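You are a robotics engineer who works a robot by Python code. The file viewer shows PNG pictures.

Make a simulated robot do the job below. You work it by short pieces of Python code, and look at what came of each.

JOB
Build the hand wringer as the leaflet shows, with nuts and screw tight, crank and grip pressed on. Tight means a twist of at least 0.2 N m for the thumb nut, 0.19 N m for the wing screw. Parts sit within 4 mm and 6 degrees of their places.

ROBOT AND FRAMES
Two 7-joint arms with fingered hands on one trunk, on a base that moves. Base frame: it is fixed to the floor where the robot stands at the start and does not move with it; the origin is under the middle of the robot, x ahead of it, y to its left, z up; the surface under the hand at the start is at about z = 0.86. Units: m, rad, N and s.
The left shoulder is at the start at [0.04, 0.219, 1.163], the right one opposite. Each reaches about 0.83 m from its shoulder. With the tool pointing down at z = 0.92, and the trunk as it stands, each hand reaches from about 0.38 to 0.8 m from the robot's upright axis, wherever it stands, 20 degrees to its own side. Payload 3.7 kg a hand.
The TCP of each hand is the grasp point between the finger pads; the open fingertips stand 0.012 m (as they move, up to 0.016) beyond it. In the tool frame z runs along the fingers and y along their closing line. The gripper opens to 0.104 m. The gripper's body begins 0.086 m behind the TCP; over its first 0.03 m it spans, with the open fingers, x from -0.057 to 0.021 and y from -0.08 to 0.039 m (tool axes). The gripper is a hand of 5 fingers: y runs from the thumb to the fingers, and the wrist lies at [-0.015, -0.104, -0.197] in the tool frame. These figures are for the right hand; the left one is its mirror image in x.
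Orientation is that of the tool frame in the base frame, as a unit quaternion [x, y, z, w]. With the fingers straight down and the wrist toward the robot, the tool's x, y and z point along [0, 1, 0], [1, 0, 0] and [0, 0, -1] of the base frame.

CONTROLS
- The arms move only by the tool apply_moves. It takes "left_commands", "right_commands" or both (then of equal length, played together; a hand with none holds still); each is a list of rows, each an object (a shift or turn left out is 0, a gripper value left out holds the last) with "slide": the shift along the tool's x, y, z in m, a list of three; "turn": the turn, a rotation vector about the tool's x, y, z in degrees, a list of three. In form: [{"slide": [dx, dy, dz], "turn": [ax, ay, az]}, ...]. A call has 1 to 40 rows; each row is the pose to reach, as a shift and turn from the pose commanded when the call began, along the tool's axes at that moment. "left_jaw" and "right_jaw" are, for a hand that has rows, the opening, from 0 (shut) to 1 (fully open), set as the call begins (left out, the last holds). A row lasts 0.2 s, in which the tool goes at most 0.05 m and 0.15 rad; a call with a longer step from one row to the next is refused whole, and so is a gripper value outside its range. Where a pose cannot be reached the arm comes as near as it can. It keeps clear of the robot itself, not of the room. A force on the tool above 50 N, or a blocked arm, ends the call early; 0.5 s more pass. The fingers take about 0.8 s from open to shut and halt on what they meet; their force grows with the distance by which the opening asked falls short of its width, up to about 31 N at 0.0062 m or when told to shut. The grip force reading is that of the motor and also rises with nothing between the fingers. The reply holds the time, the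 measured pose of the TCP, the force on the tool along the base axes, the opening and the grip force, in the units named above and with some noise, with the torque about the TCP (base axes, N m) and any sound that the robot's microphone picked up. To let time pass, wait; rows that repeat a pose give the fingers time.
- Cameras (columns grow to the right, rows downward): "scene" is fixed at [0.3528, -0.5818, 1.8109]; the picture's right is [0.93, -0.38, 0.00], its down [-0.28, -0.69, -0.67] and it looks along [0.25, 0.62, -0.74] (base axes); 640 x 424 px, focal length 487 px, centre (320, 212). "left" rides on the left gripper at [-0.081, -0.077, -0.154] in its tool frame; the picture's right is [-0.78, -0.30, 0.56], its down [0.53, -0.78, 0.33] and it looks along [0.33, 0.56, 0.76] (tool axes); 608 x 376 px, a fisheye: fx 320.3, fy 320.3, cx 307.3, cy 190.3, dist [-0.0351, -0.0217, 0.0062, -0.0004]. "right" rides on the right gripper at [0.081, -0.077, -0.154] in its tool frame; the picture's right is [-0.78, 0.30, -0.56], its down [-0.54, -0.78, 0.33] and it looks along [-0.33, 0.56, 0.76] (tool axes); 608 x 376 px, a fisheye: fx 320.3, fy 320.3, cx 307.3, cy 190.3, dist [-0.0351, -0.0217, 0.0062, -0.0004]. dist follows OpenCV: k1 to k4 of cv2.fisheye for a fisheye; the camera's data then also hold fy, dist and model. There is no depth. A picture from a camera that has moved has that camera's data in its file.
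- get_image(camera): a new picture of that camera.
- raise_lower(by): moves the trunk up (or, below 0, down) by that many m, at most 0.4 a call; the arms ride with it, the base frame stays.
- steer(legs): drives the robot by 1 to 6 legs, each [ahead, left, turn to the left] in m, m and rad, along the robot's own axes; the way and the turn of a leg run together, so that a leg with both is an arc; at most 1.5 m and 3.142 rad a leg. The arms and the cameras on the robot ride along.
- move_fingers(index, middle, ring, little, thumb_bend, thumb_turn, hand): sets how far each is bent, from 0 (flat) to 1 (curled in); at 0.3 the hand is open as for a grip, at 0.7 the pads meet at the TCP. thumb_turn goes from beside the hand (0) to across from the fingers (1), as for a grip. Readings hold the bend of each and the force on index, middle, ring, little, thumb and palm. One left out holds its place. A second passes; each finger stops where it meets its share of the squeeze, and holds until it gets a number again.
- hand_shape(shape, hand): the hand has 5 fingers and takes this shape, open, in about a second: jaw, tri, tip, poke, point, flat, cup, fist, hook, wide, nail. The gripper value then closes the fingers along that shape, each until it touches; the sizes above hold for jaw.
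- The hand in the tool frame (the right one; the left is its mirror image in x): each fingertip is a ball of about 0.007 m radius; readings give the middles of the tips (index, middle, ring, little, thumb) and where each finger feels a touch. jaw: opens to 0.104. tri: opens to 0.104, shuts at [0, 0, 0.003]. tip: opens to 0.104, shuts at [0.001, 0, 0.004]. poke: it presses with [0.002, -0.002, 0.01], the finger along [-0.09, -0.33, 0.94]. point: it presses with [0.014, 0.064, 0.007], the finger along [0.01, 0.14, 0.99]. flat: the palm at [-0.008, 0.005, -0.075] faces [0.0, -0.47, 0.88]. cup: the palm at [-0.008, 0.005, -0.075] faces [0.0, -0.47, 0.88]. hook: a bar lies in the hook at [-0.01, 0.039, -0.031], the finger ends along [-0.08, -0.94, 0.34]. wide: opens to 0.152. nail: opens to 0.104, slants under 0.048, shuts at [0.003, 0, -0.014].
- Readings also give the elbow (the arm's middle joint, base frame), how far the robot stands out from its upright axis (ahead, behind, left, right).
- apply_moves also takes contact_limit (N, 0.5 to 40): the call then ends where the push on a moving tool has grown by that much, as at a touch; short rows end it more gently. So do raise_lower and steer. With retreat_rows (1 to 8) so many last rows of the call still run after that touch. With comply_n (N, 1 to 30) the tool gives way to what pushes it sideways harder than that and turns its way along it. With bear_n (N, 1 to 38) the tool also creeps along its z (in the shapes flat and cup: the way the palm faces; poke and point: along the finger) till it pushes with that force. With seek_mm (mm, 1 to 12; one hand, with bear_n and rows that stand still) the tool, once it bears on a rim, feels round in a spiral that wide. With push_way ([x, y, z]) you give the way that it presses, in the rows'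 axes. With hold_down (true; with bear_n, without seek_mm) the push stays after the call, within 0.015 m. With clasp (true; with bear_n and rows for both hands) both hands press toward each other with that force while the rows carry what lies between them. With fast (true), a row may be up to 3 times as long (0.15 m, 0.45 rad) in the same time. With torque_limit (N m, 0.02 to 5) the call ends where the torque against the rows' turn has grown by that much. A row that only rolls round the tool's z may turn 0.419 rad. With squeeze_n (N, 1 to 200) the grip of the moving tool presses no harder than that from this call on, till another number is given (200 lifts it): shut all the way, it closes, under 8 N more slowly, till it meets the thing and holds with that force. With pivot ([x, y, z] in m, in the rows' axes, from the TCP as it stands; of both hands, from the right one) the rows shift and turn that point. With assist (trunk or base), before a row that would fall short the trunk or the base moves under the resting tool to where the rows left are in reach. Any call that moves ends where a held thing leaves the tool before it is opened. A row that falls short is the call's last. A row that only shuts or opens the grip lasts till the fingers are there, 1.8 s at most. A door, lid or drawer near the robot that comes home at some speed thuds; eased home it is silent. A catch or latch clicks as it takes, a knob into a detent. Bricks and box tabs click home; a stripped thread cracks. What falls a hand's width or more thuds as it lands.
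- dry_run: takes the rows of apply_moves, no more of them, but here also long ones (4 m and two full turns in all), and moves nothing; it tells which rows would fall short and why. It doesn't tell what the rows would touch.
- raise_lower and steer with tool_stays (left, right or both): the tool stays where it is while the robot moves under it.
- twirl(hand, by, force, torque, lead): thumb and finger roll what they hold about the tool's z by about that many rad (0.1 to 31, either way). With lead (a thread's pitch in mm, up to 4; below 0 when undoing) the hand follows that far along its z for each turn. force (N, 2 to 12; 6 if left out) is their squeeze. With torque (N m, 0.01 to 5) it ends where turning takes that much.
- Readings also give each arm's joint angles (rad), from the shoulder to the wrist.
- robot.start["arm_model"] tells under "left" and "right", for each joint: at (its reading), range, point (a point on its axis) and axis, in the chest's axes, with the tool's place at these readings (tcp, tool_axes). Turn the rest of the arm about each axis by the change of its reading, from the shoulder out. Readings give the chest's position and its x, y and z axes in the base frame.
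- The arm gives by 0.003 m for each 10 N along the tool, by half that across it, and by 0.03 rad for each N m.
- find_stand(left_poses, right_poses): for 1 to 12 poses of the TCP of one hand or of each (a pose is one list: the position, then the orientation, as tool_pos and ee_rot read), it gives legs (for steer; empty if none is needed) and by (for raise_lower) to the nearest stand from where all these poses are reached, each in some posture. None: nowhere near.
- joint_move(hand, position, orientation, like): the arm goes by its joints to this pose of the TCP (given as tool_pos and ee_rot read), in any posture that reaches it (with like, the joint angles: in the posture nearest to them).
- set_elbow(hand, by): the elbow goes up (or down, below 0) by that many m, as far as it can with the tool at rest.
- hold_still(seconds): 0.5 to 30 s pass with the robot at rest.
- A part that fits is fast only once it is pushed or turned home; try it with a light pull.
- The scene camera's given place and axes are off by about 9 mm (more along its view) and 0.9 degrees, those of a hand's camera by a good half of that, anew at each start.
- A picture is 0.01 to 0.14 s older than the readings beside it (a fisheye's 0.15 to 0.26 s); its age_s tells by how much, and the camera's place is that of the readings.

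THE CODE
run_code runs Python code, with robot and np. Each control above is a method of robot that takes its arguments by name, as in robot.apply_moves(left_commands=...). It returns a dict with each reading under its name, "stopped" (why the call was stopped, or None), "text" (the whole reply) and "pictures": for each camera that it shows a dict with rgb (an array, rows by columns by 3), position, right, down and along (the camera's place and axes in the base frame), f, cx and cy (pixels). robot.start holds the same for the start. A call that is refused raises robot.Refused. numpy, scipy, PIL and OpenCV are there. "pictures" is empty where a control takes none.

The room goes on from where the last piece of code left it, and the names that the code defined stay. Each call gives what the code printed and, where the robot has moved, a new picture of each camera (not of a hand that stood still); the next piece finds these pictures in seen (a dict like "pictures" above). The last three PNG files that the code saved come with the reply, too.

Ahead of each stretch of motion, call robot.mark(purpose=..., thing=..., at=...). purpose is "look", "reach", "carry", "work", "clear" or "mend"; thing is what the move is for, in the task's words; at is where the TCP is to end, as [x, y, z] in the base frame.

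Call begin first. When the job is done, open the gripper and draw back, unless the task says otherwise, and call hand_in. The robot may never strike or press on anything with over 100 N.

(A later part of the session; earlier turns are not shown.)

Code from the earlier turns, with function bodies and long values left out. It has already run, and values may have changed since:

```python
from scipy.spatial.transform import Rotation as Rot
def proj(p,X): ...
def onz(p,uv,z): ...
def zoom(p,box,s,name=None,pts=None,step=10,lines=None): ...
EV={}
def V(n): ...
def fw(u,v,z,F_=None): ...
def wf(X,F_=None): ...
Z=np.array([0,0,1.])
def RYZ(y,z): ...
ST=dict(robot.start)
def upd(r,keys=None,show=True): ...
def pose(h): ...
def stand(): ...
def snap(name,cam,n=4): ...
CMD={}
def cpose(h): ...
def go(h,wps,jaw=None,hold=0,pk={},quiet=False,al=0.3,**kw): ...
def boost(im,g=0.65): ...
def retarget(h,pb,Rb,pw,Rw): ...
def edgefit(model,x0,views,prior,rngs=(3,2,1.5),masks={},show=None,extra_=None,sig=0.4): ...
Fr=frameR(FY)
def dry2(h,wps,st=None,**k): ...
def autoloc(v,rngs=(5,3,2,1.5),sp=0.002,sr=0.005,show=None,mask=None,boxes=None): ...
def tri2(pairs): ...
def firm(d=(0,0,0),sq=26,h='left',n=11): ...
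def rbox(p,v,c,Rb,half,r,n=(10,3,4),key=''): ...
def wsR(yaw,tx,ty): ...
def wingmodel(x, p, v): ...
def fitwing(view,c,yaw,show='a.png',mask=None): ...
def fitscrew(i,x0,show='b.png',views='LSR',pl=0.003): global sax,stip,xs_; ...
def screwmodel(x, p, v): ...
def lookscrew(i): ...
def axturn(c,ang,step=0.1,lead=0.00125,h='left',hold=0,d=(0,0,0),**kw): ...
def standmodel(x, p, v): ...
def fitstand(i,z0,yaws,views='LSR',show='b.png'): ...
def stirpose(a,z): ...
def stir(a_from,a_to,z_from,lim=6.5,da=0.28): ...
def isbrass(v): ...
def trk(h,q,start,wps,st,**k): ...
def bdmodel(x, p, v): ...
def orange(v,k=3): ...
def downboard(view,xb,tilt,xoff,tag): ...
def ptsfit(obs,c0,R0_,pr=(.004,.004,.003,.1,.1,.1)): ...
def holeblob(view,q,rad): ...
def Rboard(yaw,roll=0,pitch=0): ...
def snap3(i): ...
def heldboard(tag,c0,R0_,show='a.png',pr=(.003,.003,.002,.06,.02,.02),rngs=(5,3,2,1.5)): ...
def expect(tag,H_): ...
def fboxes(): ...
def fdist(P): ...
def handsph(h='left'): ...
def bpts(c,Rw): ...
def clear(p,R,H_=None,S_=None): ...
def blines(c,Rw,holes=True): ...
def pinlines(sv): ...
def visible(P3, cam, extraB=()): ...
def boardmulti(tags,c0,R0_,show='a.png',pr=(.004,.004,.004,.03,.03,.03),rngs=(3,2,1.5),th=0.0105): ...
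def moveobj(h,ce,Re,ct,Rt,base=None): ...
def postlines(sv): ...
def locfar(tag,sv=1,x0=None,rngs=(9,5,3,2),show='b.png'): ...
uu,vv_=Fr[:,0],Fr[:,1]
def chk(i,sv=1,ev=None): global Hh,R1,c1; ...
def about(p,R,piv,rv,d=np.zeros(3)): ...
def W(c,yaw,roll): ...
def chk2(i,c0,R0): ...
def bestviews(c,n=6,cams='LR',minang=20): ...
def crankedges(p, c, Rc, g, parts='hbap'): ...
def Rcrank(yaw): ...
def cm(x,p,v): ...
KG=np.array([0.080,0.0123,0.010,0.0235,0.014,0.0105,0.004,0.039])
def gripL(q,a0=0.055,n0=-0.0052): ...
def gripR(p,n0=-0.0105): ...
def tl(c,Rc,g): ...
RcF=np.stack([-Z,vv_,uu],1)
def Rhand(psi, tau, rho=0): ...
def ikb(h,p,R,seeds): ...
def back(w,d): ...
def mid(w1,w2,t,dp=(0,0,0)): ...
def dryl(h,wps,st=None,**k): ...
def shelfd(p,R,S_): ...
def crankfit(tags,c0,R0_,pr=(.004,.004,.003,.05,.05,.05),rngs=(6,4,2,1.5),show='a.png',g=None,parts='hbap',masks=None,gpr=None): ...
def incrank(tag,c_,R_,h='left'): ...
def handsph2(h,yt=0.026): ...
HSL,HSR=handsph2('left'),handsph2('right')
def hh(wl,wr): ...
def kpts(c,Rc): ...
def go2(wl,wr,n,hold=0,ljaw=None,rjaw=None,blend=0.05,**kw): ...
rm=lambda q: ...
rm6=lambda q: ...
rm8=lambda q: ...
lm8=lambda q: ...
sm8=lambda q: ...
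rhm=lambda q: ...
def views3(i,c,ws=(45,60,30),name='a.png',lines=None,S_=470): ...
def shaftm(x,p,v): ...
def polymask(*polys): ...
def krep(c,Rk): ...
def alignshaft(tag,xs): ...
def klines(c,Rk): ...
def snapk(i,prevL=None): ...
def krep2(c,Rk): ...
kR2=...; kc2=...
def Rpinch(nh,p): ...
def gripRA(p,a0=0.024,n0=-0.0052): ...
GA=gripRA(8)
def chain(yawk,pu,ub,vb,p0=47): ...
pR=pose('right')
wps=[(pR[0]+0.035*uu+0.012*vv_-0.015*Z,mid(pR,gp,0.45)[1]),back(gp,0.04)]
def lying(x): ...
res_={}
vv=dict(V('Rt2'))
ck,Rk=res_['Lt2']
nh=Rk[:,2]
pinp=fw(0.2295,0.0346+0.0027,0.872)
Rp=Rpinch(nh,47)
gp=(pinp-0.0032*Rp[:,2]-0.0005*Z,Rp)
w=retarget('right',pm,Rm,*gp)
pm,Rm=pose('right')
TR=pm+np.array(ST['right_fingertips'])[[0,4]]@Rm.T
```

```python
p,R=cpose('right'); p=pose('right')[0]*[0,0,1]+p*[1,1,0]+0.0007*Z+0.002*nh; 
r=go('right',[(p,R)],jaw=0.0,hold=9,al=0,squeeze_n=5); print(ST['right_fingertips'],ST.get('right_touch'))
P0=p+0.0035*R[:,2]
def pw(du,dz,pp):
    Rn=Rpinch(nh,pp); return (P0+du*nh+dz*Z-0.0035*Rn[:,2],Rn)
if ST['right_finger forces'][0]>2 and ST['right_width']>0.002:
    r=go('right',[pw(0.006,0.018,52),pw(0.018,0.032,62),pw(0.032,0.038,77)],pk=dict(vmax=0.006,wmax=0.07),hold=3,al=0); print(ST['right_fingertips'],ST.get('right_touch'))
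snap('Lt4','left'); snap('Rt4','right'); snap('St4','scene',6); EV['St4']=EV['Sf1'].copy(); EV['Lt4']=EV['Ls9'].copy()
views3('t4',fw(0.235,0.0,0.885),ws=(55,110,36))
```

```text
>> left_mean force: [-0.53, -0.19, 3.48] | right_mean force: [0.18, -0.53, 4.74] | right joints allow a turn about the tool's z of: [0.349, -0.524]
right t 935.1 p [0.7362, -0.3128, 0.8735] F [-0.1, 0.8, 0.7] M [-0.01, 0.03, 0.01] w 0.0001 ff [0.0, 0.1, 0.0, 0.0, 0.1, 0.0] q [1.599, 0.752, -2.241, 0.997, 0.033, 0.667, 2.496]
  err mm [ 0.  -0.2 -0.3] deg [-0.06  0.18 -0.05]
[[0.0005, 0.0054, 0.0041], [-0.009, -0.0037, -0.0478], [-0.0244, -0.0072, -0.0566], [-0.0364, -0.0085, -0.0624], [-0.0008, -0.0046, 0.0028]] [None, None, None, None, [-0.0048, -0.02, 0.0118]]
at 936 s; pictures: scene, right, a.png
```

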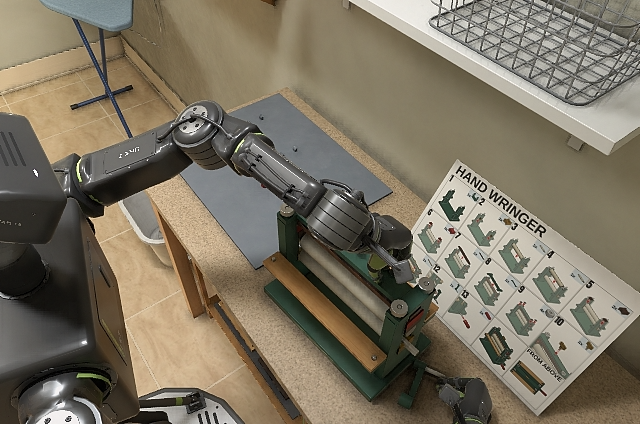

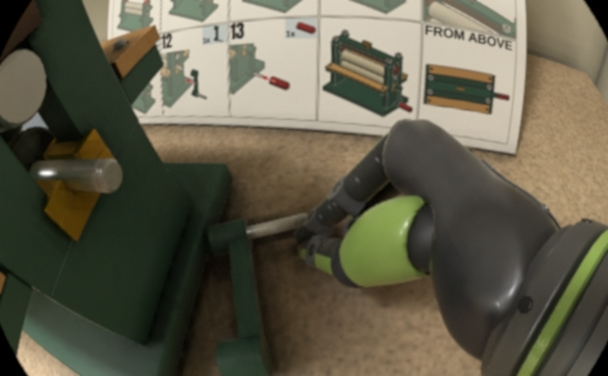

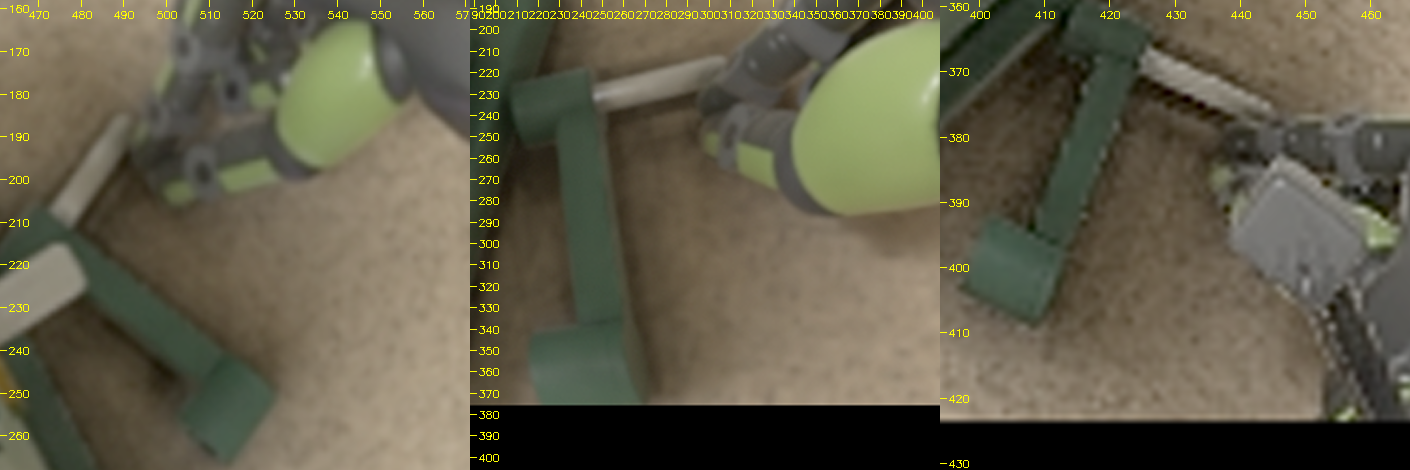

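```python
EV['Rt4']=EV['Rs9'].copy(); autoloc('Rt4',rngs=(6,4,3,2,1.5),mask=lambda q:rhm(q)&(q[:,0]<205),sp=0.004,sr=0.005)
X1=onz(V('St4'),np.array([410.3,401.5]),0.8745); X2=onz(V('St4'),np.array([424.5,368.3]),0.872); X1,X2=np.ravel(X1),np.ravel(X2); d_=Fr.T@(X2-X1); y0=np.arctan2(-d_[0],d_[1]); print(wf(X1),wf(X2),np.degrees(y0),np.linalg.norm(d_))
for tag,mk in(('St4',lambda q:q[:,0]<440),('Lt4',polymask([(450,225),(474,212),(484,226),(457,241)],[(489,150),(570,150),(570,210),(492,210)])),('Rt4',lambda q:q[:,0]<290)):
    x=edgefit(lambda x,p,v:crankedges(p,*lying(x),KG,'hbp'),[*wf(X1)[:2],y0,0],[tag],(.004,.004,.05,.0003),rngs=(4,3,2,1.5),masks={tag:mk},show={'R':'a.png','L':'b.png','S':'c.png'}[tag[0]])
    c,Rk=lying(x); res_[tag]=(c,Rk); print(tag,np.round(x[:2]*1000,1),np.round(np.degrees(x[2]),1),'arm pt',np.round(wf(c+0.028*Rk[:,0]-0.0052*Rk[:,2])*1000,1))
```

```text
Rt4 n 31 EV mm [-3.6  3.2  1.3] deg [-0.08 -0.35 -0.37] med px 0.16
[ 0.2151 -0.0331  0.8745] [0.1903 0.0386 0.872 ] 19.1019840753639 0.07584446571717166
n {'St4': 58} med res px 0.27
St4 [218.3 -35. ] 20.6 arm pt [203.6 -10.7 873.6]
n {'Lt4': 46} med res px 0.24
Lt4 [217.4 -34.7] 19.2 arm pt [203.3 -10.  873.6]
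n {'Rt4': 29} med res px 0.27
Rt4 [216.3 -33.5] 20.8 arm pt [201.5  -9.1 873.8]
at 936 s; pictures: c.png, b.png, a.png
```

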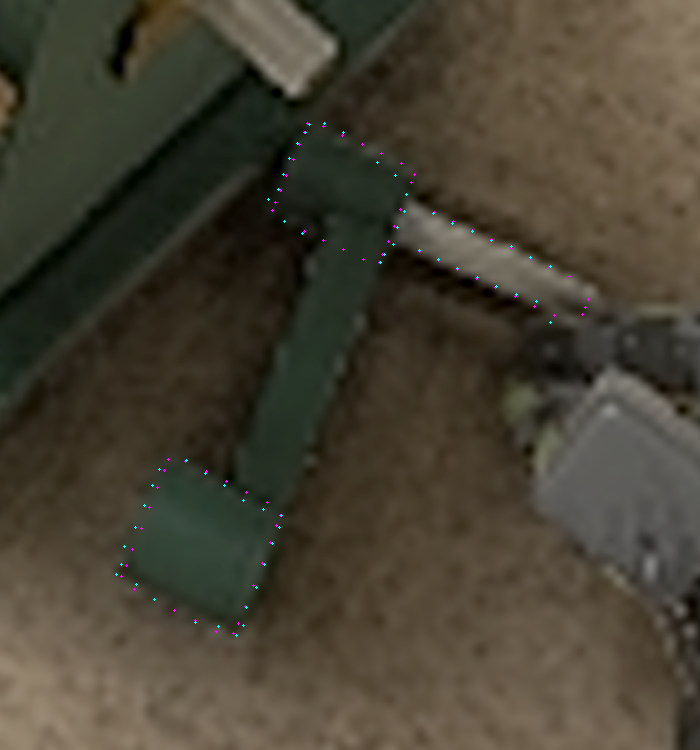

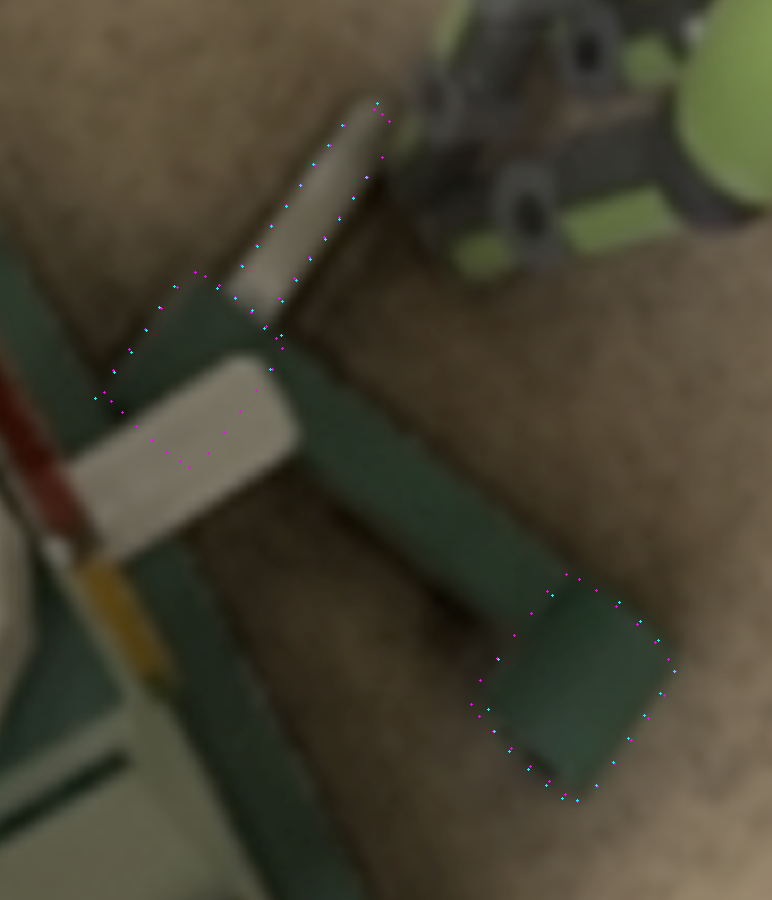

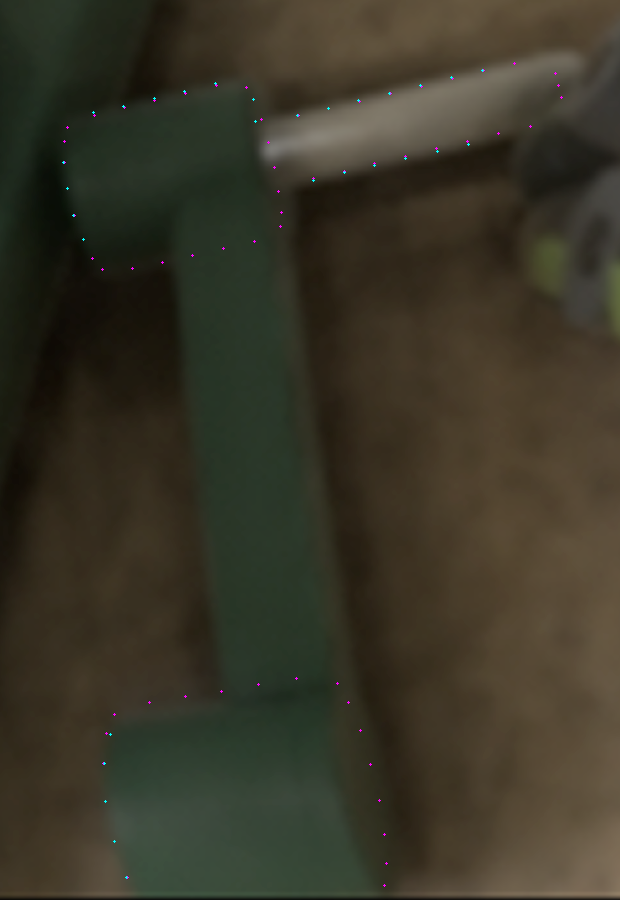

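```python
def lyingpose(u,v,yaw): return lying([u,v,np.radians(yaw),0])
def hook(c,Rk,p=68,nn=-0.0215,a0=0.037,z=0.8735):
    R=Rpinch(Rk[:,2],p); t=c+a0*Rk[:,0]+nn*Rk[:,2]; t[2]=z; return t-0.0035*R[:,2],R
def gripT(pre=7,a0=0.034,b0=0.001):
    t=np.radians(pre); R=RYZ([0,np.sin(t),-np.cos(t)],[0,-np.cos(t),-np.sin(t)]); return np.array([a0,b0,-0.0052])-0.0036*R[:,2],R
GT=gripT()
def tipped(c,Rk,phi,lift=0):
    a_=Rk[:,0].copy(); e=c-0.0235*Rk[:,2]-0.0125*Rk[:,1]; D=Rot.from_rotvec(np.radians(phi)*(-a_)).as_matrix()
    if (D@Rk[:,2])[2]<0: D=D.T
    return e+D@(c-e)+lift*Z,D@Rk
k0=lyingpose(0.2175,-0.0347,20)
pR=pose('right')
def chain2(k1,k2):
    h0=hook(*k0); h1=hook(*k1,nn=-0.018); g=tl(*k1,GT); t60=tl(*tipped(*k2,62,0.002),GT); ku=tipped(*k2,90); rg=tl(*ku,GA)
    pre=tl(fw(0.235,0,0.981),RcF,GA); fin=tl(fw(0.186,0,0.981),RcF,GA)
    return dict(a=(pR[0]+0.028*Z+0.004*uu,pR[1]),b=(h0[0]+0.02*Z+0.004*uu,h0[1]),h0=h0,h1=h1,c=(h1[0]+0.03*Z,h1[1]),d=(g[0]+0.03*Z,g[1]),g=g,e=mid(g,t60,0.5,(0,0,0.015)),t60=t60,f=(t60[0]+0.03*t60[1][:,1]*[1,1,0]/np.linalg.norm(t60[1][:2,1]),t60[1]),i=(rg[0]+0.06*Z,rg[1]),rg=rg,j=mid(rg,pre,0.55,tuple(0.04*Z-0.05*vv_)),pre=pre,fin=fin)
for k1,k2 in(((0.27,-0.06,0),(0.30,-0.08,-10)),((0.27,-0.06,0),(0.28,-0.08,-40)),((0.27,-0.06,-10),(0.28,-0.07,-25))):
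    C=chain2(lyingpose(*k1),lyingpose(*k2)); print(k1,k2,dryl('right',list(C.values()),vmax=0.08,wmax=0.3))
    print('   ',{k:(clear(*w,S_=HSR).split('(')[1].split(', ')[0],round(((w[0]+HSR[:,:3]@w[1].T)[:,2]-HSR[:,3]).min()*1000-862)) for k,w in C.items()})
```

```text
(0.27, -0.06, 0) (0.3, -0.08, -10) (27, 'right hand would fall short: row 10, 11 (row 10: joint 4 at its end (1 is at the shoulder); short by 0.004 m and 0.175 rad; another posture of the arm reaches the last pose; with assist the robot looks for a place from which the rows are in reach)')
    {'a': ('63.0', 23), 'b': ('9.2', 21), 'h0': ('-2.3', 1), 'h1': ('73.5', 1), 'c': ('74.7', 31), 'd': ('44.9', 33), 'g': ('53.4', 3), 'e': ('18.9', 14), 't60': ('-15.5', -5), 'f': ('-44.0', -5), 'i': ('48.0', 69), 'rg': ('54.6', 9), 'j': ('59.3', 85), 'pre': ('44.6', 49), 'fin': ('14.1', 49)}
(0.27, -0.06, 0) (0.28, -0.08, -40) (27, 'right hand would fall short: row 10, 11 (row 10: joint 4 at its end (1 is at the shoulder); short by 0.004 m and 0.14 rad; another posture of the arm reaches the last pose; with assist the robot looks for a place from which the rows are in reach)')
    {'a': ('63.0', 23), 'b': ('9.2', 21), 'h0': ('-2.3', 1), 'h1': ('73.5', 1), 'c': ('74.7', 31), 'd': ('44.9', 33), 'g': ('53.4', 3), 'e': ('21.2', 13), 't60': ('-1.2', -5), 'f': ('-17.0', -5), 'i': ('39.8', 69), 'rg': ('48.6', 9), 'j': ('57.2', 88), 'pre': ('44.6', 49), 'fin': ('14.1', 49)}
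(0.27, -0.06, -10) (0.28, -0.07, -25) (27, 'right hand would fall short: row 11 (row 11: the arm is stretched; short by 0.004 m and 0.035 rad; another posture of the arm reaches the last pose; with assist the robot looks for a place from which the rows are in reach)')
    {'a': ('63.0', 23), 'b': ('9.2', 21), 'h0': ('-2.3', 1), 'h1': ('73.1', 1), 'c': ('73.1', 31), 'd': ('51.6', 33), 'g': ('60.3', 3), 'e': ('16.5', 14), 't60': ('-11.3', -5), 'f': ('-39.0', -5), 'i': ('30.1', 69), 'rg': ('41.2', 9), 'j': ('50.9', 87), 'pre': ('44.6', 49), 'fin': ('14.1', 49)}
at 936 s; pictures: scene
```

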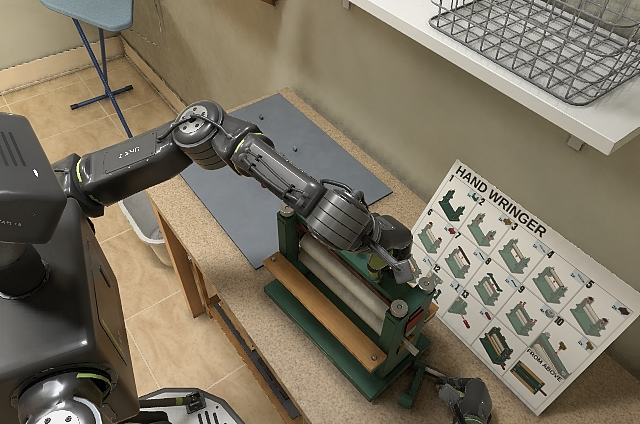

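```python
hubc=k0[0]-0.012*k0[1][:,2]
def swing(k,deg):
    D=Rot.from_rotvec(np.radians(deg)*Z).as_matrix(); return hubc+D@(k[0]-hubc),D@k[1]
def hookw(k,Rh_,nn,a0=0.053,z=0.8738):
    t=k[0]+a0*k[1][:,0]+nn*k[1][:,2]; t[2]=z; return t-0.0035*Rh_[:,2],Rh_
Rh0=Rpinch(k0[1][:,2],60); Rh1=Rpinch(k0[1][:,2],72)
def chain3(sw,k2,lean=62):
    h0=hookw(k0,Rh0,-0.024); k1=swing(k0,sw); g=tl(*k1,GT); t60=tl(*tipped(*k2,lean,0.004),GT); ku=tipped(*k2,90); rg=tl(*ku,GA)
    pre=tl(fw(0.235,0,0.981),RcF,GA); fin=tl(fw(0.186,0,0.981),RcF,GA); hy=t60[1][:,1]*[1,1,0]; hy/=np.linalg.norm(hy)
    hs=[hookw(swing(k0,sw*t),mid((0*Z,Rh0),(0*Z,Rh1),t)[1],-0.021) for t in(0.25,0.5,0.75,1)]
    return dict(a=(pR[0]+0.026*Z+0.004*uu,pR[1]),b=(h0[0]+0.02*Z+0.004*uu,h0[1]),h0=h0,h1=hs[0],h2=hs[1],h3=hs[2],h4=hs[3],c=(hs[3][0]+0.03*Z,hs[3][1]),d=(g[0]+0.03*Z,g[1]),g=g,e=mid(g,t60,0.5,(0,0,0.015)),t60=t60,f=(t60[0]+0.02*hy,t60[1]),i=(rg[0]+0.06*Z,rg[1]),rg=rg,j=mid(rg,pre,0.55,tuple(0.04*Z-0.03*vv_)),pre=pre,fin=fin)
for sw,k2 in((-65,(0.27,-0.10,-55)),(-65,(0.26,-0.11,-45)),(-65,(0.25,-0.10,-65))):
    C=chain3(sw,lyingpose(*k2)); print(sw,k2,dryl('right',list(C.values()),vmax=0.08,wmax=0.25))
    print('   ',{k:(clear(*w,S_=HSR).split('(')[1][:18],round(((w[0]+HSR[:,:3]@w[1].T)[:,2]-HSR[:,3]).min()*1000-862)) for k,w in C.items()})
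```

```text
-65 (0.27, -0.1, -55) (25, 'every row is in reach')
    {'a': ("62.5, 'base', 14),", 21), 'b': ("5.8, 'postR', 0), ", 20), 'h0': ("-7.0, 'base', 0), ", 0), 'h1': ("7.1, 'base', 0), ", 0), 'h2': ("22.1, 'base', 0), ", 1), 'h3': ("36.9, 'base', 0), ", 1), 'h4': ("50.2, 'base', 0), ", 2), 'c': ("54.8, 'base', 0), ", 32), 'd': ("18.4, 'shaft', 3),", 33), 'g': ("26.8, 'shaft', 4),", 3), 'e': ("21.5, 'shaft', 4),", 15), 't60': ("3.0, 'postR', 34),", -3), 'f': ("-9.2, 'postR', 34)", -3), 'i': ("49.4, 'shaft', 2),", 69), 'rg': ("56.4, 'shaft', 4),", 9), 'j': ("52.4, 'shaft', 0),", 89), 'pre': ("44.6, 'shaft', 0),", 49), 'fin': ("14.1, 'shaft', 0),", 49)}
-65 (0.26, -0.11, -45) (25, 'every row is in reach')
    {'a': ("62.5, 'base', 14),", 21), 'b': ("5.8, 'postR', 0), ", 20), 'h0': ("-7.0, 'base', 0), ", 0), 'h1': ("7.1, 'base', 0), ", 0), 'h2': ("22.1, 'base', 0), ", 1), 'h3': ("36.9, 'base', 0), ", 1), 'h4': ("50.2, 'base', 0), ", 2), 'c': ("54.8, 'base', 0), ", 32), 'd': ("18.4, 'shaft', 3),", 33), 'g': ("26.8, 'shaft', 4),", 3), 'e': ("7.8, 'shaft', 4), ", 15), 't60': ("-4.6, 'postR', 34)", -3), 'f': ("-17.0, 'postR', 34", -3), 'i': ("42.8, 'shaft', 2),", 69), 'rg': ("49.5, 'base', 1), ", 9), 'j': ("47.9, 'shaft', 0),", 89), 'pre': ("44.6, 'shaft', 0),", 49), 'fin': ("14.1, 'shaft', 0),", 49)}
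-65 (0.25, -0.1, -65) (25, 'every row is in reach')
    {'a': ("62.5, 'base', 14),", 21), 'b': ("5.8, 'postR', 0), ", 20), 'h0': ("-7.0, 'base', 0), ", 0), 'h1': ("7.1, 'base', 0), ", 0), 'h2': ("22.1, 'base', 0), ", 1), 'h3': ("36.9, 'base', 0), ", 1), 'h4': ("50.2, 'base', 0), ", 2), 'c': ("54.8, 'base', 0), ", 32), 'd': ("18.4, 'shaft', 3),", 33), 'g': ("26.8, 'shaft', 4),", 3), 'e': ("20.9, 'shaft', 4),", 15), 't60': ("-3.8, 'postR', 34)", -3), 'f': ("-13.1, 'postR', 34", -3), 'i': ("40.7, 'shaft', 2),", 69), 'rg': ("45.6, 'shaft', 4),", 9), 'j': ("48.4, 'shaft', 0),", 88), 'pre': ("44.6, 'shaft', 0),", 49), 'fin': ("14.1, 'shaft', 0),", 49)}
at 936 s; pictures: scene
```

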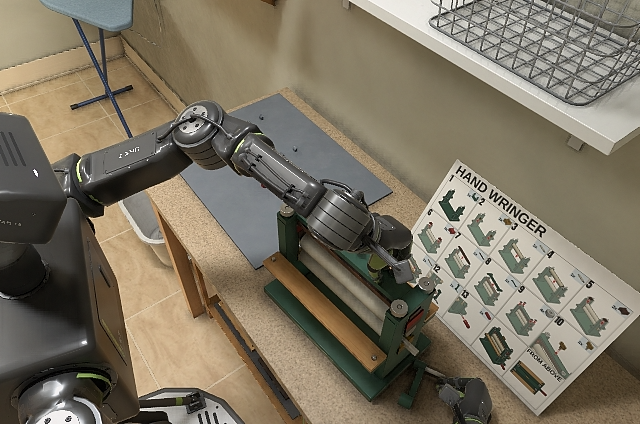

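```python
n5=Rot.from_rotvec(np.radians(6)*Z).as_matrix()@uu; Rh0=Rpinch(n5,60); Rh1=Rpinch(k0[1][:,2],70); off=0.0027*vv_
h0=hookw(k0,Rh0,-0.0235,a0=0.051,z=0.8745); h0=(h0[0]+off,h0[1])
hs=[hookw(swing(k0,-65*t),mid((0*Z,Rh0),(0*Z,Rh1),t)[1],-0.020,a0=0.053,z=0.8745) for t in(0.25,0.5,0.75,1)]; hs=[(a+off,b) for a,b in hs]
pR=cpose('right')
w1=[(pR[0]+0.026*Z+0.006*uu-0.004*vv_,pR[1]),(h0[0]+0.022*Z+0.006*uu,h0[1]),h0]
print(np.round(wf(h0[0])*1000,1),dry2('right',w1+hs,vmax=0.02))
robot.mark(purpose='mend',thing='crank',at=[float(a) for a in hs[-1][0]])
r=go('right',w1[:2],pk=dict(vmax=0.02,blend=0.015),jaw=0.03,al=0,quiet=True)
r=go('right',w1[2:],pk=dict(vmax=0.008),al=0,hold=1,contact_limit=2)
if not r['stopped']:
    r=go('right',hs,pk=dict(vmax=0.008,blend=0.01),al=0,hold=2,contact_limit=5)
snap('Lt5','left'); snap('Rt5','right'); snap('St5','scene',6); EV['St5']=EV['Sf1'].copy(); EV['Lt5']=EV['Ls9'].copy()
views3('t5',fw(0.235,-0.01,0.875),ws=(55,110,36))
```

```text
[179.7   8.  877.5] every row is in reach
  >> right joints allow a turn about the tool's z of: [0.175, -0.873]
  >> right joints allow a turn about the tool's z of: [0.175, -0.873]
right t 938.9 p [0.6913, -0.2729, 0.8761] F [0.2, 0.2, 0.4] M [-0.01, -0.05, -0.01] w 0.0043 ff [0.0, 0.0, 0.0, 0.0, 0.0, 0.1] q [1.763, 0.756, -2.337, 1.278, -0.22, 0.553, 2.506]
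  err mm [-0.1 -1.  -1.4] deg [ 0.18 -0.17  0.07]
  >> left_mean force: [-0.35, 0.0, 3.3] | right_mean force: [-0.8, 0.35, 0.69] | right joints allow a turn about the tool's z of: [0.349, -0.349]
right t 942.1 p [0.7093, -0.3296, 0.8782] F [-0.3, 0.3, -0.2] M [-0.01, -0.01, -0.04] w 0.0043 ff [0.1, 0.1, 0.0, 0.1, 0.1, 0.0] q [1.663, 0.733, -2.173, 0.991, -0.41, 0.859, 2.307]
  err mm [-0.8 -1.3  0.4] deg [ 0.13 -0.01 -0.16]
at 942 s; pictures: scene, right, a.png
```

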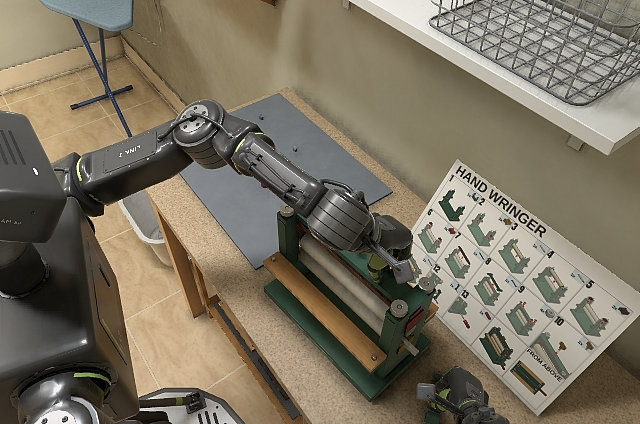

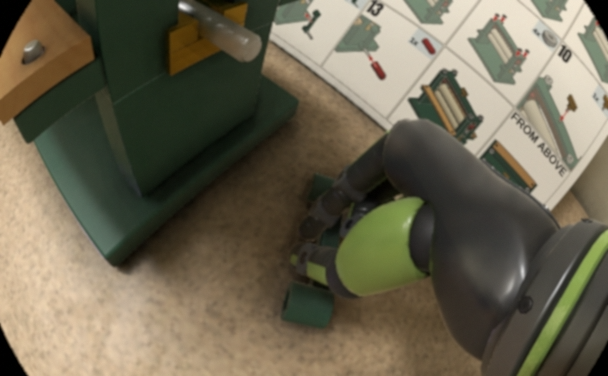

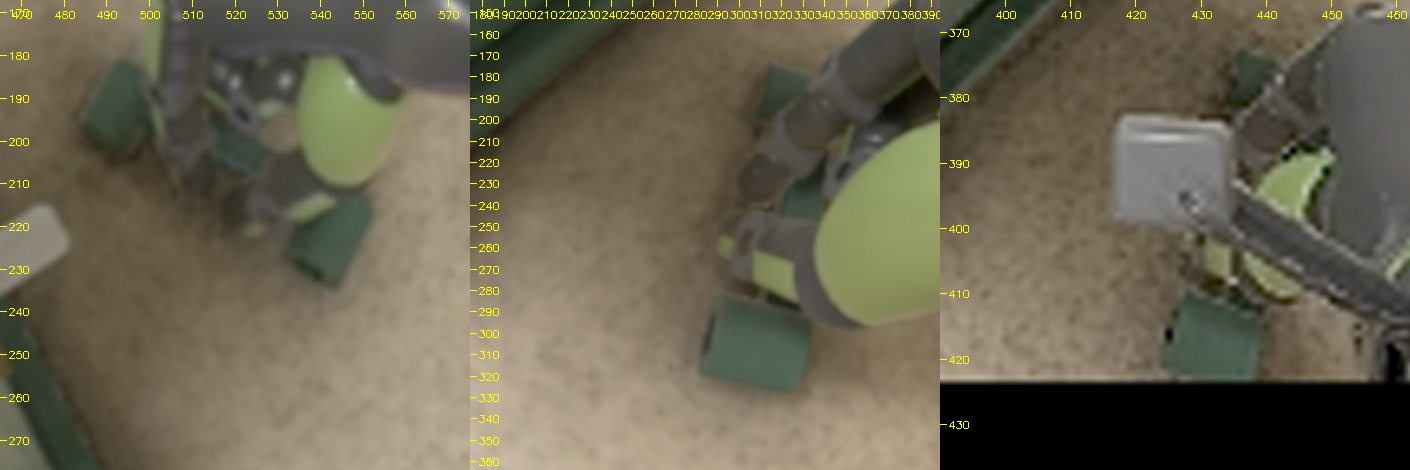

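```python
EV['Rt5']=EV['Rt4'].copy(); autoloc('Rt5',rngs=(6,4,3,2,1.5),mask=lambda q:(q[:,0]<300)&(q[:,1]<275)&rhm(q),sp=0.004,sr=0.005)
X1=np.ravel(onz(V('Lt5'),np.array([538,230.]),0.8745)); X2=np.ravel(onz(V('Lt5'),np.array([488,199.]),0.872)); d_=Fr.T@(X2-X1); y0=np.arctan2(-d_[0],d_[1]); print(wf(X1),wf(X2),np.degrees(y0),np.linalg.norm(d_))
X0=wf(X1)[:2]+0.0235*np.array([np.cos(y0),np.sin(y0)])
for tag,mk in(('Lt5',polymask([(498,150),(570,150),(570,205),(548,211),(532,222),(520,224),(499,205)])),('Rt5',polymask([(288,250),(300,205),(322,190),(340,170),(608,100),(608,376),(334,300),(332,289),(290,280)]))):
    x=edgefit(lambda x,p,v:crankedges(p,*lying(x),KG,'hb'),[*X0,y0,0],[tag],(.004,.004,.05,.0003),rngs=(4,3,2,1.5),masks={tag:mk},show={'R':'a.png','L':'b.png','S':'c.png'}[tag[0]])
    c,Rk=lying(x); res_[tag]=(c,Rk); print(tag,np.round(x[:2]*1000,1),np.round(np.degrees(x[2]),1),'arm pt',np.round(wf(c+0.04*Rk[:,0]-0.0052*Rk[:,2])*1000,1))
pm,Rm=pose('right'); c,Rk=res_['Lt5']; print('tips in crank',np.round((pm+np.array(ST['right_fingertips'])[[0,4]]@Rm.T-c)@Rk*1000,1))
```

```text
Rt5 n 29 EV mm [-1.5  2.9 -0.2] deg [-0.04 -0.03 -0.03] med px 0.14
[ 0.2503 -0.0317  0.8745] [0.2148 0.0425 0.872 ] 25.606370851978706 0.08226678152577908
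n {'Lt5': 24} med res px 0.26
Lt5 [270.5 -20.4] 25.9 arm pt [248.4  13.3 873.2]
n {'Rt5': 20} med res px 0.22
Rt5 [271.5 -21.8] 27.1 arm pt [248.7  11.5 872.3]
tips in crank [[ 45.3   1.7 -17.6]
 [ 28.2   2.4 -17.2]]
at 942 s; pictures: b.png, a.png
```

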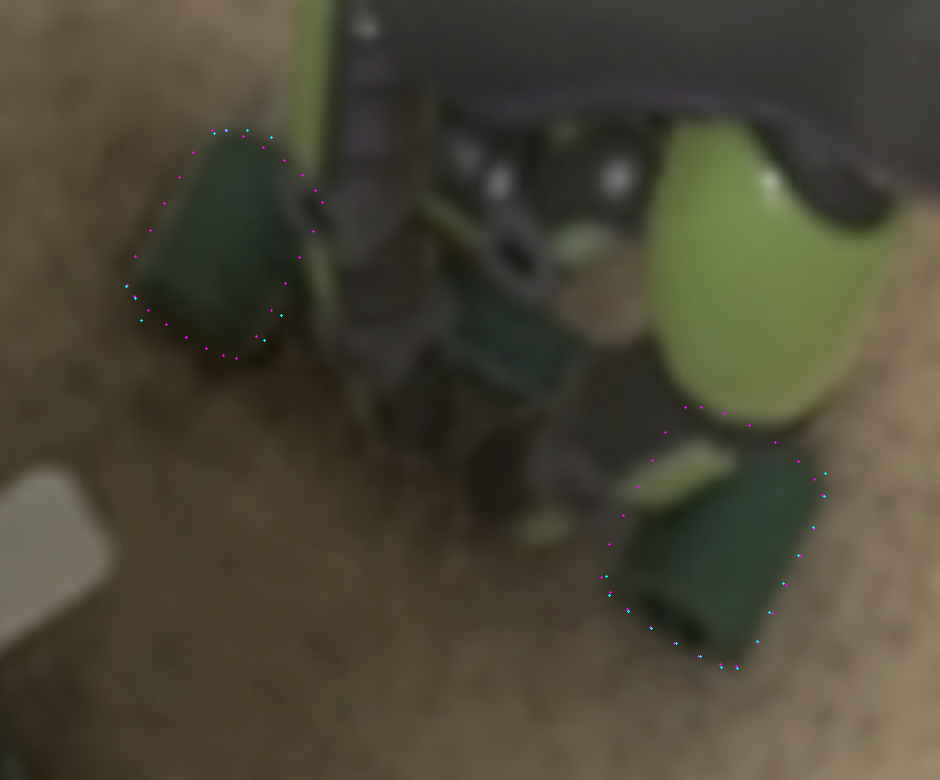

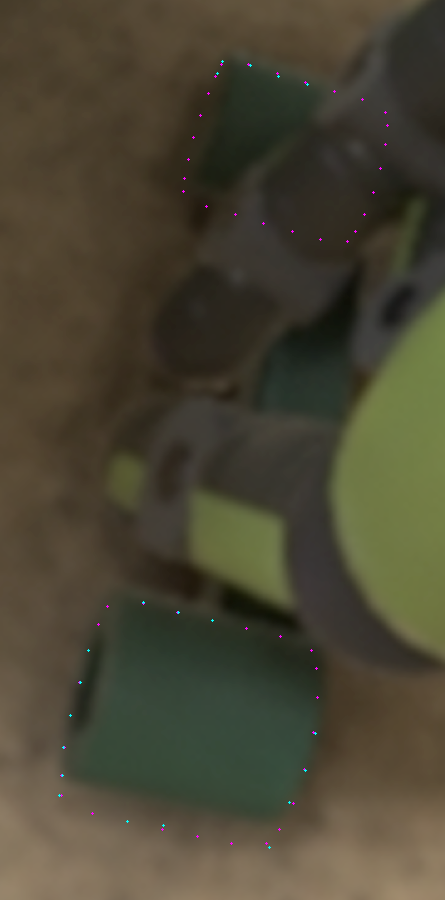

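```python
k0=lyingpose(0.271,-0.021,26.5); hubc=k0[0]-0.012*k0[1][:,2]
def hookI(k,yawh,p,a0=0.060,nn=-0.0175):
    nh_=Rot.from_rotvec(np.radians(yawh)*Z).as_matrix()@uu; R=Rpinch(nh_,p); t=k[0]+a0*k[1][:,0]+nn*k[1][:,2]; t[2]=0.8748
    return t-R@np.array([0,0.009,0.0035])+0.001*vv_,R
W_=[hookI(k0,10,64,nn=-0.019)]+[hookI(swing(k0,s),y,p) for s,y,p in((-10,0,62),(-22,-10,58),(-35,-20,55),(-48,-28,52))]
print(dry2('right',W_,vmax=0.01,wmax=0.08))
print([round(((w[0]+HSR[:,:3]@w[1].T)[:,2]-HSR[:,3])[10:].min()*1000-862) for w in W_],[np.round(wf(w[0])*1000).tolist() for w in W_])
k1=swing(k0,-48); krep2(*k1)
def chain4(k1,k2,lean=62):
    g=tl(*k1,GT); t60=tl(*tipped(*k2,lean,0.004),GT); ku=tipped(*k2,90); rg=tl(*ku,GA)
    pre=tl(fw(0.235,0,0.981),RcF,GA); fin=tl(fw(0.186,0,0.981),RcF,GA); hy=t60[1][:,1]*[1,1,0]; hy/=np.linalg.norm(hy)
    return dict(d=(g[0]+0.035*Z,g[1]),g=g,e=mid(g,t60,0.5,(0,0,0.015)),t60=t60,f=(t60[0]+0.02*hy,t60[1]),i=(rg[0]+0.06*Z,rg[1]),rg=rg,j=mid(rg,pre,0.55,tuple(0.04*Z-0.03*vv_)),pre=pre,fin=fin)
C=chain4(k1,lyingpose(0.305,-0.10,-55)); print(dryl('right',W_+[(W_[-1][0]+0.03*Z,W_[-1][1])]+list(C.values()),vmax=0.08,wmax=0.2))
print('   ',{k:(clear(*w,S_=HSR).split('(')[1][:18],round(((w[0]+HSR[:,:3]@w[1].T)[:,2]-HSR[:,3]).min()*1000-862)) for k,w in C.items()})
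```

```text
every row is in reach
[6, 6, 6, 6, 6] [[230.0, 17.0, 878.0], [240.0, 22.0, 878.0], [250.0, 25.0, 878.0], [262.0, 26.0, 878.0], [275.0, 24.0, 878.0]]
hub face [271.4 -30.8 874.5] boss face [300.7  43.6 872. ] a [ 0.366  0.93  -0.031] n [ 0.93  -0.367  0.   ]
(37, 'right hand would fall short: row 14, 15 (row 14: the arm is stretched; short by 0.002 m and 0.105 rad; another posture of the arm reaches the last pose; with assist the robot looks for a place from which the rows are in reach)')
    {'d': ("54.9, 'shaft', 2),", 38), 'g': ("64.8, 'shaft', 3),", 3), 'e': ("55.6, 'shaft', 4),", 15), 't60': ("38.0, 'postR', 34)", -3), 'f': ("25.8, 'postR', 34)", -3), 'i': ("82.4, 'shaft', 2),", 69), 'rg': ("87.3, 'shaft', 4),", 9), 'j': ("66.7, 'shaft', 0),", 89), 'pre': ("44.6, 'shaft', 0),", 49), 'fin': ("14.1, 'shaft', 0),", 49)}
at 942 s; pictures: scene
```

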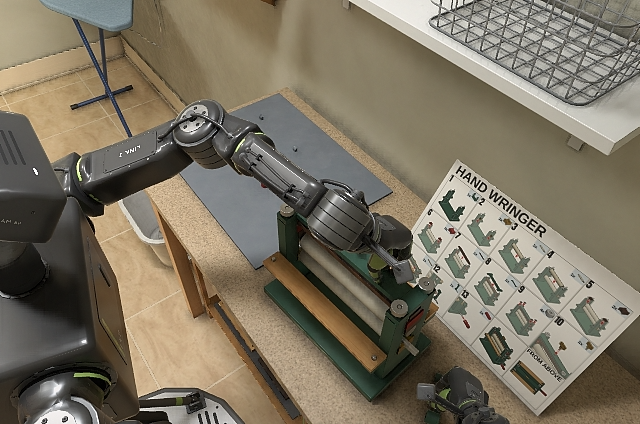

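```python
robot.mark(purpose='mend',thing='crank',at=[float(a) for a in W_[-1][0]])
r=go('right',W_,pk=dict(vmax=0.008,wmax=0.09,blend=0.01),al=0,hold=2,contact_limit=5)
snap('Lt6','left'); snap('Rt6','right'); snap('St6','scene',6); EV['St6']=EV['Sf1'].copy(); EV['Lt6']=EV['Ls9'].copy()
views3('t6',fw(0.275,0.0,0.875),ws=(55,110,36),lines=klines(*k1))
```

```text
>> left_mean force: [-0.63, -0.4, 3.45] | right_mean force: [-0.39, 0.67, 3.55] | right joints allow a turn about the tool's z of: [0.0, -1.047]
right t 945.3 p [0.7368, -0.3573, 0.8787] F [-0.4, 0.5, 4.2] M [-0.01, -0.11, -0.01] w 0.0043 ff [0.0, 0.1, 0.1, 0.0, 0.0, 0.0] q [1.744, 0.901, -2.342, 1.312, -0.248, 0.222, 2.897]
  err mm [-0.1 -0.5  1.1] deg [ 0.08  0.06 -0.14]
at 945 s; pictures: scene, right, a.png
```

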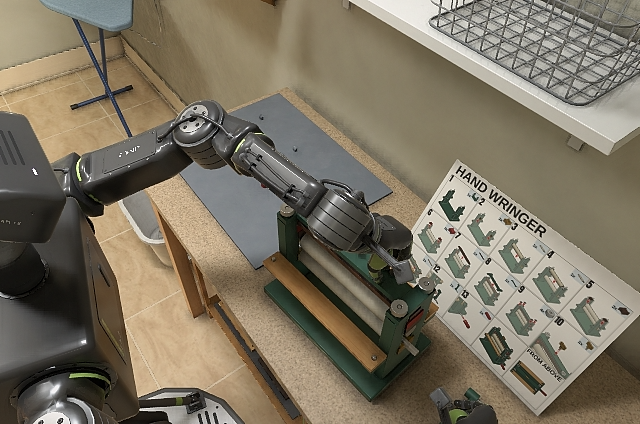

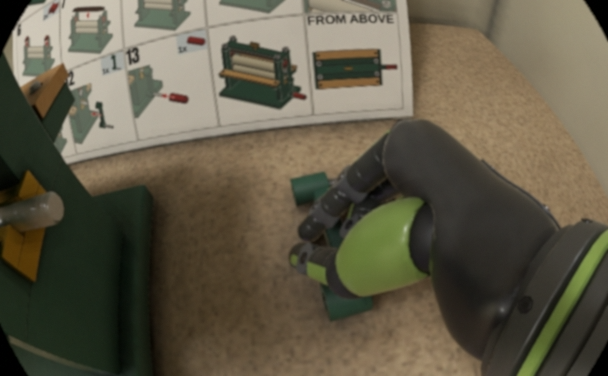

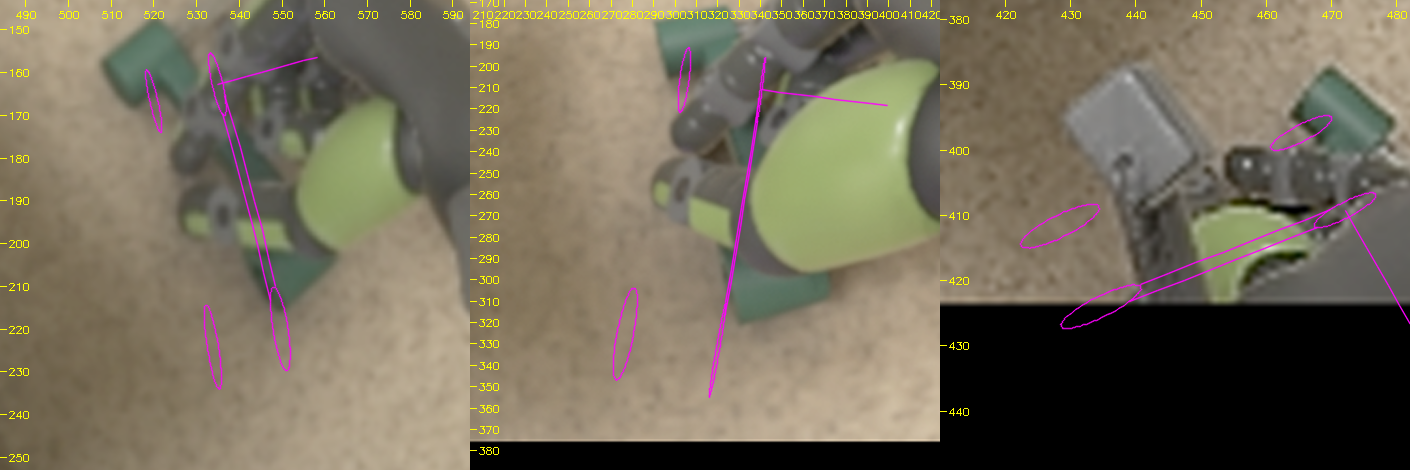

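```python
p,R=cpose('right'); R2_=Rpinch(Rot.from_rotvec(np.radians(-12)*Z).as_matrix()@uu,60)
wps=[(p-0.02*vv_+0.001*uu+0.0005*Z,mid((p,R),(p,R2_),0.4)[1]),(p-0.095*vv_-0.006*uu+0.0005*Z,R2_)]
t=dry2('right',wps,vmax=0.012); print(t)
if t.startswith('every'):
    robot.mark(purpose='mend',thing='crank',at=[float(a) for a in wps[-1][0]])
    r=go('right',wps,pk=dict(vmax=0.012,wmax=0.09,blend=0.01),al=0,hold=2,contact_limit=7)
    snap('Lt7','left'); snap('Rt7','right'); snap('St7','scene',6); EV['St7']=EV['Sf1'].copy(); EV['Lt7']=EV['Ls9'].copy()
    views3('t7',fw(0.285,-0.06,0.875),ws=(55,110,36))
```

```text
every row is in reach
  >> left_mean force: [-0.28, -0.03, 3.96] | right_mean force: [0.01, 0.38, 0.14] | right joints allow a turn about the tool's z of: [0.0, -1.396]
right t 949.7 p [0.6459, -0.3824, 0.8772] F [0.1, 0.1, 0.5] M [0.02, 0.03, -0.02] w 0.0041 ff [0.0, 0.0, 0.1, 0.0, 0.0, 0.0] q [1.934, 1.098, -2.487, 1.539, -0.445, 0.361, 2.742]
  err mm [ 0.8 -0.3 -0.9] deg [-0.04 -0.04 -0.28]
at 950 s; pictures: scene, right, a.png
```

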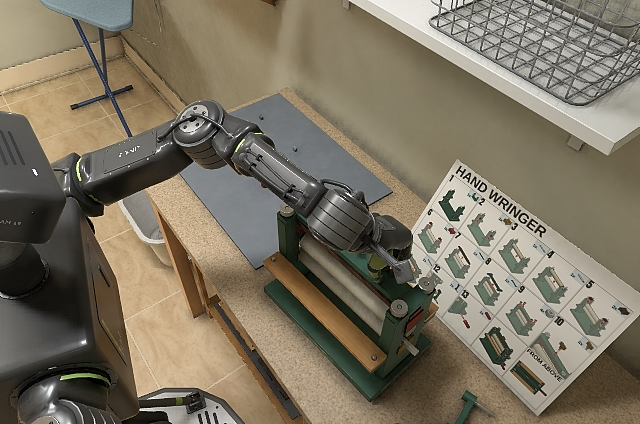

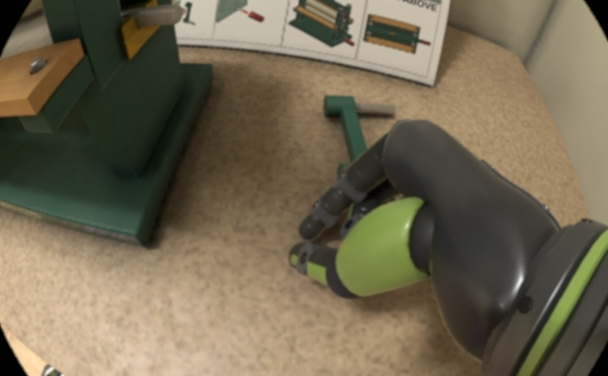

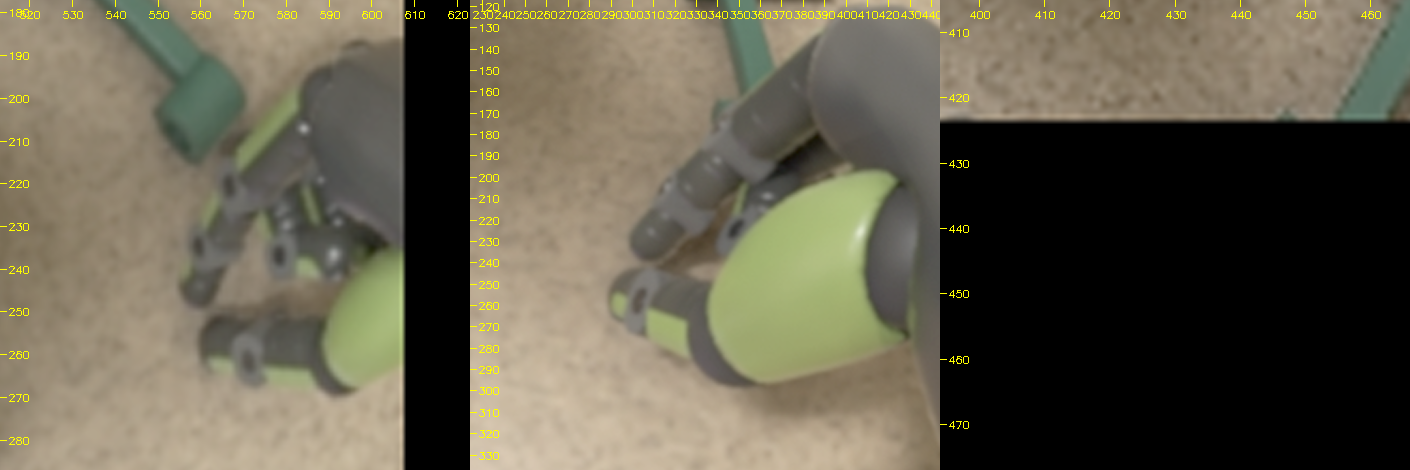

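```python
EV['Rt7']=EV['Rt5'].copy(); autoloc('Rt7',rngs=(6,4,3,2,1.5),mask=lambda q:(q[:,0]<280),sp=0.004,sr=0.005)
X1=np.ravel(onz(V('Lt7'),np.array([565.5,195.]),0.8745)); X2=np.ravel(onz(V('St7'),np.array([477,399.]),0.872)); d_=Fr.T@(X2-X1); y0=np.arctan2(-d_[0],d_[1]); print(wf(X1),wf(X2),np.degrees(y0),np.linalg.norm(d_))
for tag,mk in(('Lt7',polymask([(564,214),(582,196),(608,180),(608,300),(555,300)])),('Rt7',lambda q:(q[:,1]<150)&(q[:,0]<397)),('St7',lambda q:q[:,1]<421)):
    x=edgefit(lambda x,p,v:crankedges(p,*lying(x),KG,'hbp'),[*wf(X1)[:2],y0,0],[tag],(.004,.004,.05,.0003),rngs=(5,3,2,1.5),masks={tag:mk},show={'R':'a.png','L':'b.png','S':'c.png'}[tag[0]])
    c,Rk=lying(x); res_[tag]=(c,Rk); print(tag,np.round(x[:2]*1000,1),np.round(np.degrees(x[2]),1),'arm pt',np.round(wf(c+0.04*Rk[:,0]-0.0052*Rk[:,2])*1000,1))
print(stand(),{k:ST[k] for k in ST if 'stand' in k or 'heading' in k})
```

```text
Rt7 n 11 EV mm [-1.4  2.1  3.4] deg [-0.01 -0.06  0.  ] med px 0.26
[ 0.3104 -0.0189  0.8745] [0.2956 0.0664 0.872 ] 9.85514241623406 0.08654938285934986
n {'Lt7': 55} med res px 0.31
Lt7 [309.1 -19.9] 9.6 arm pt [297.3  18.7 873.3]
n {'Rt7': 37} med res px 0.21
Rt7 [310.  -24.4] 11.3 arm pt [297.1  13.8 880.2]
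n {'St7': 38} med res px 0.32
St7 [311.3 -18.9] 11.6 arm pt [298.1  19.3 873.3]
(0.1206, -0.0663, np.float64(0.17188733853924698), 1.1568) {'robot x, y, heading': [0.1214, -0.0668, 0.003], 'stands out': [0.584, 0.347, 0.279, 0.569]}
at 950 s; pictures: b.png, a.png, c.png
```

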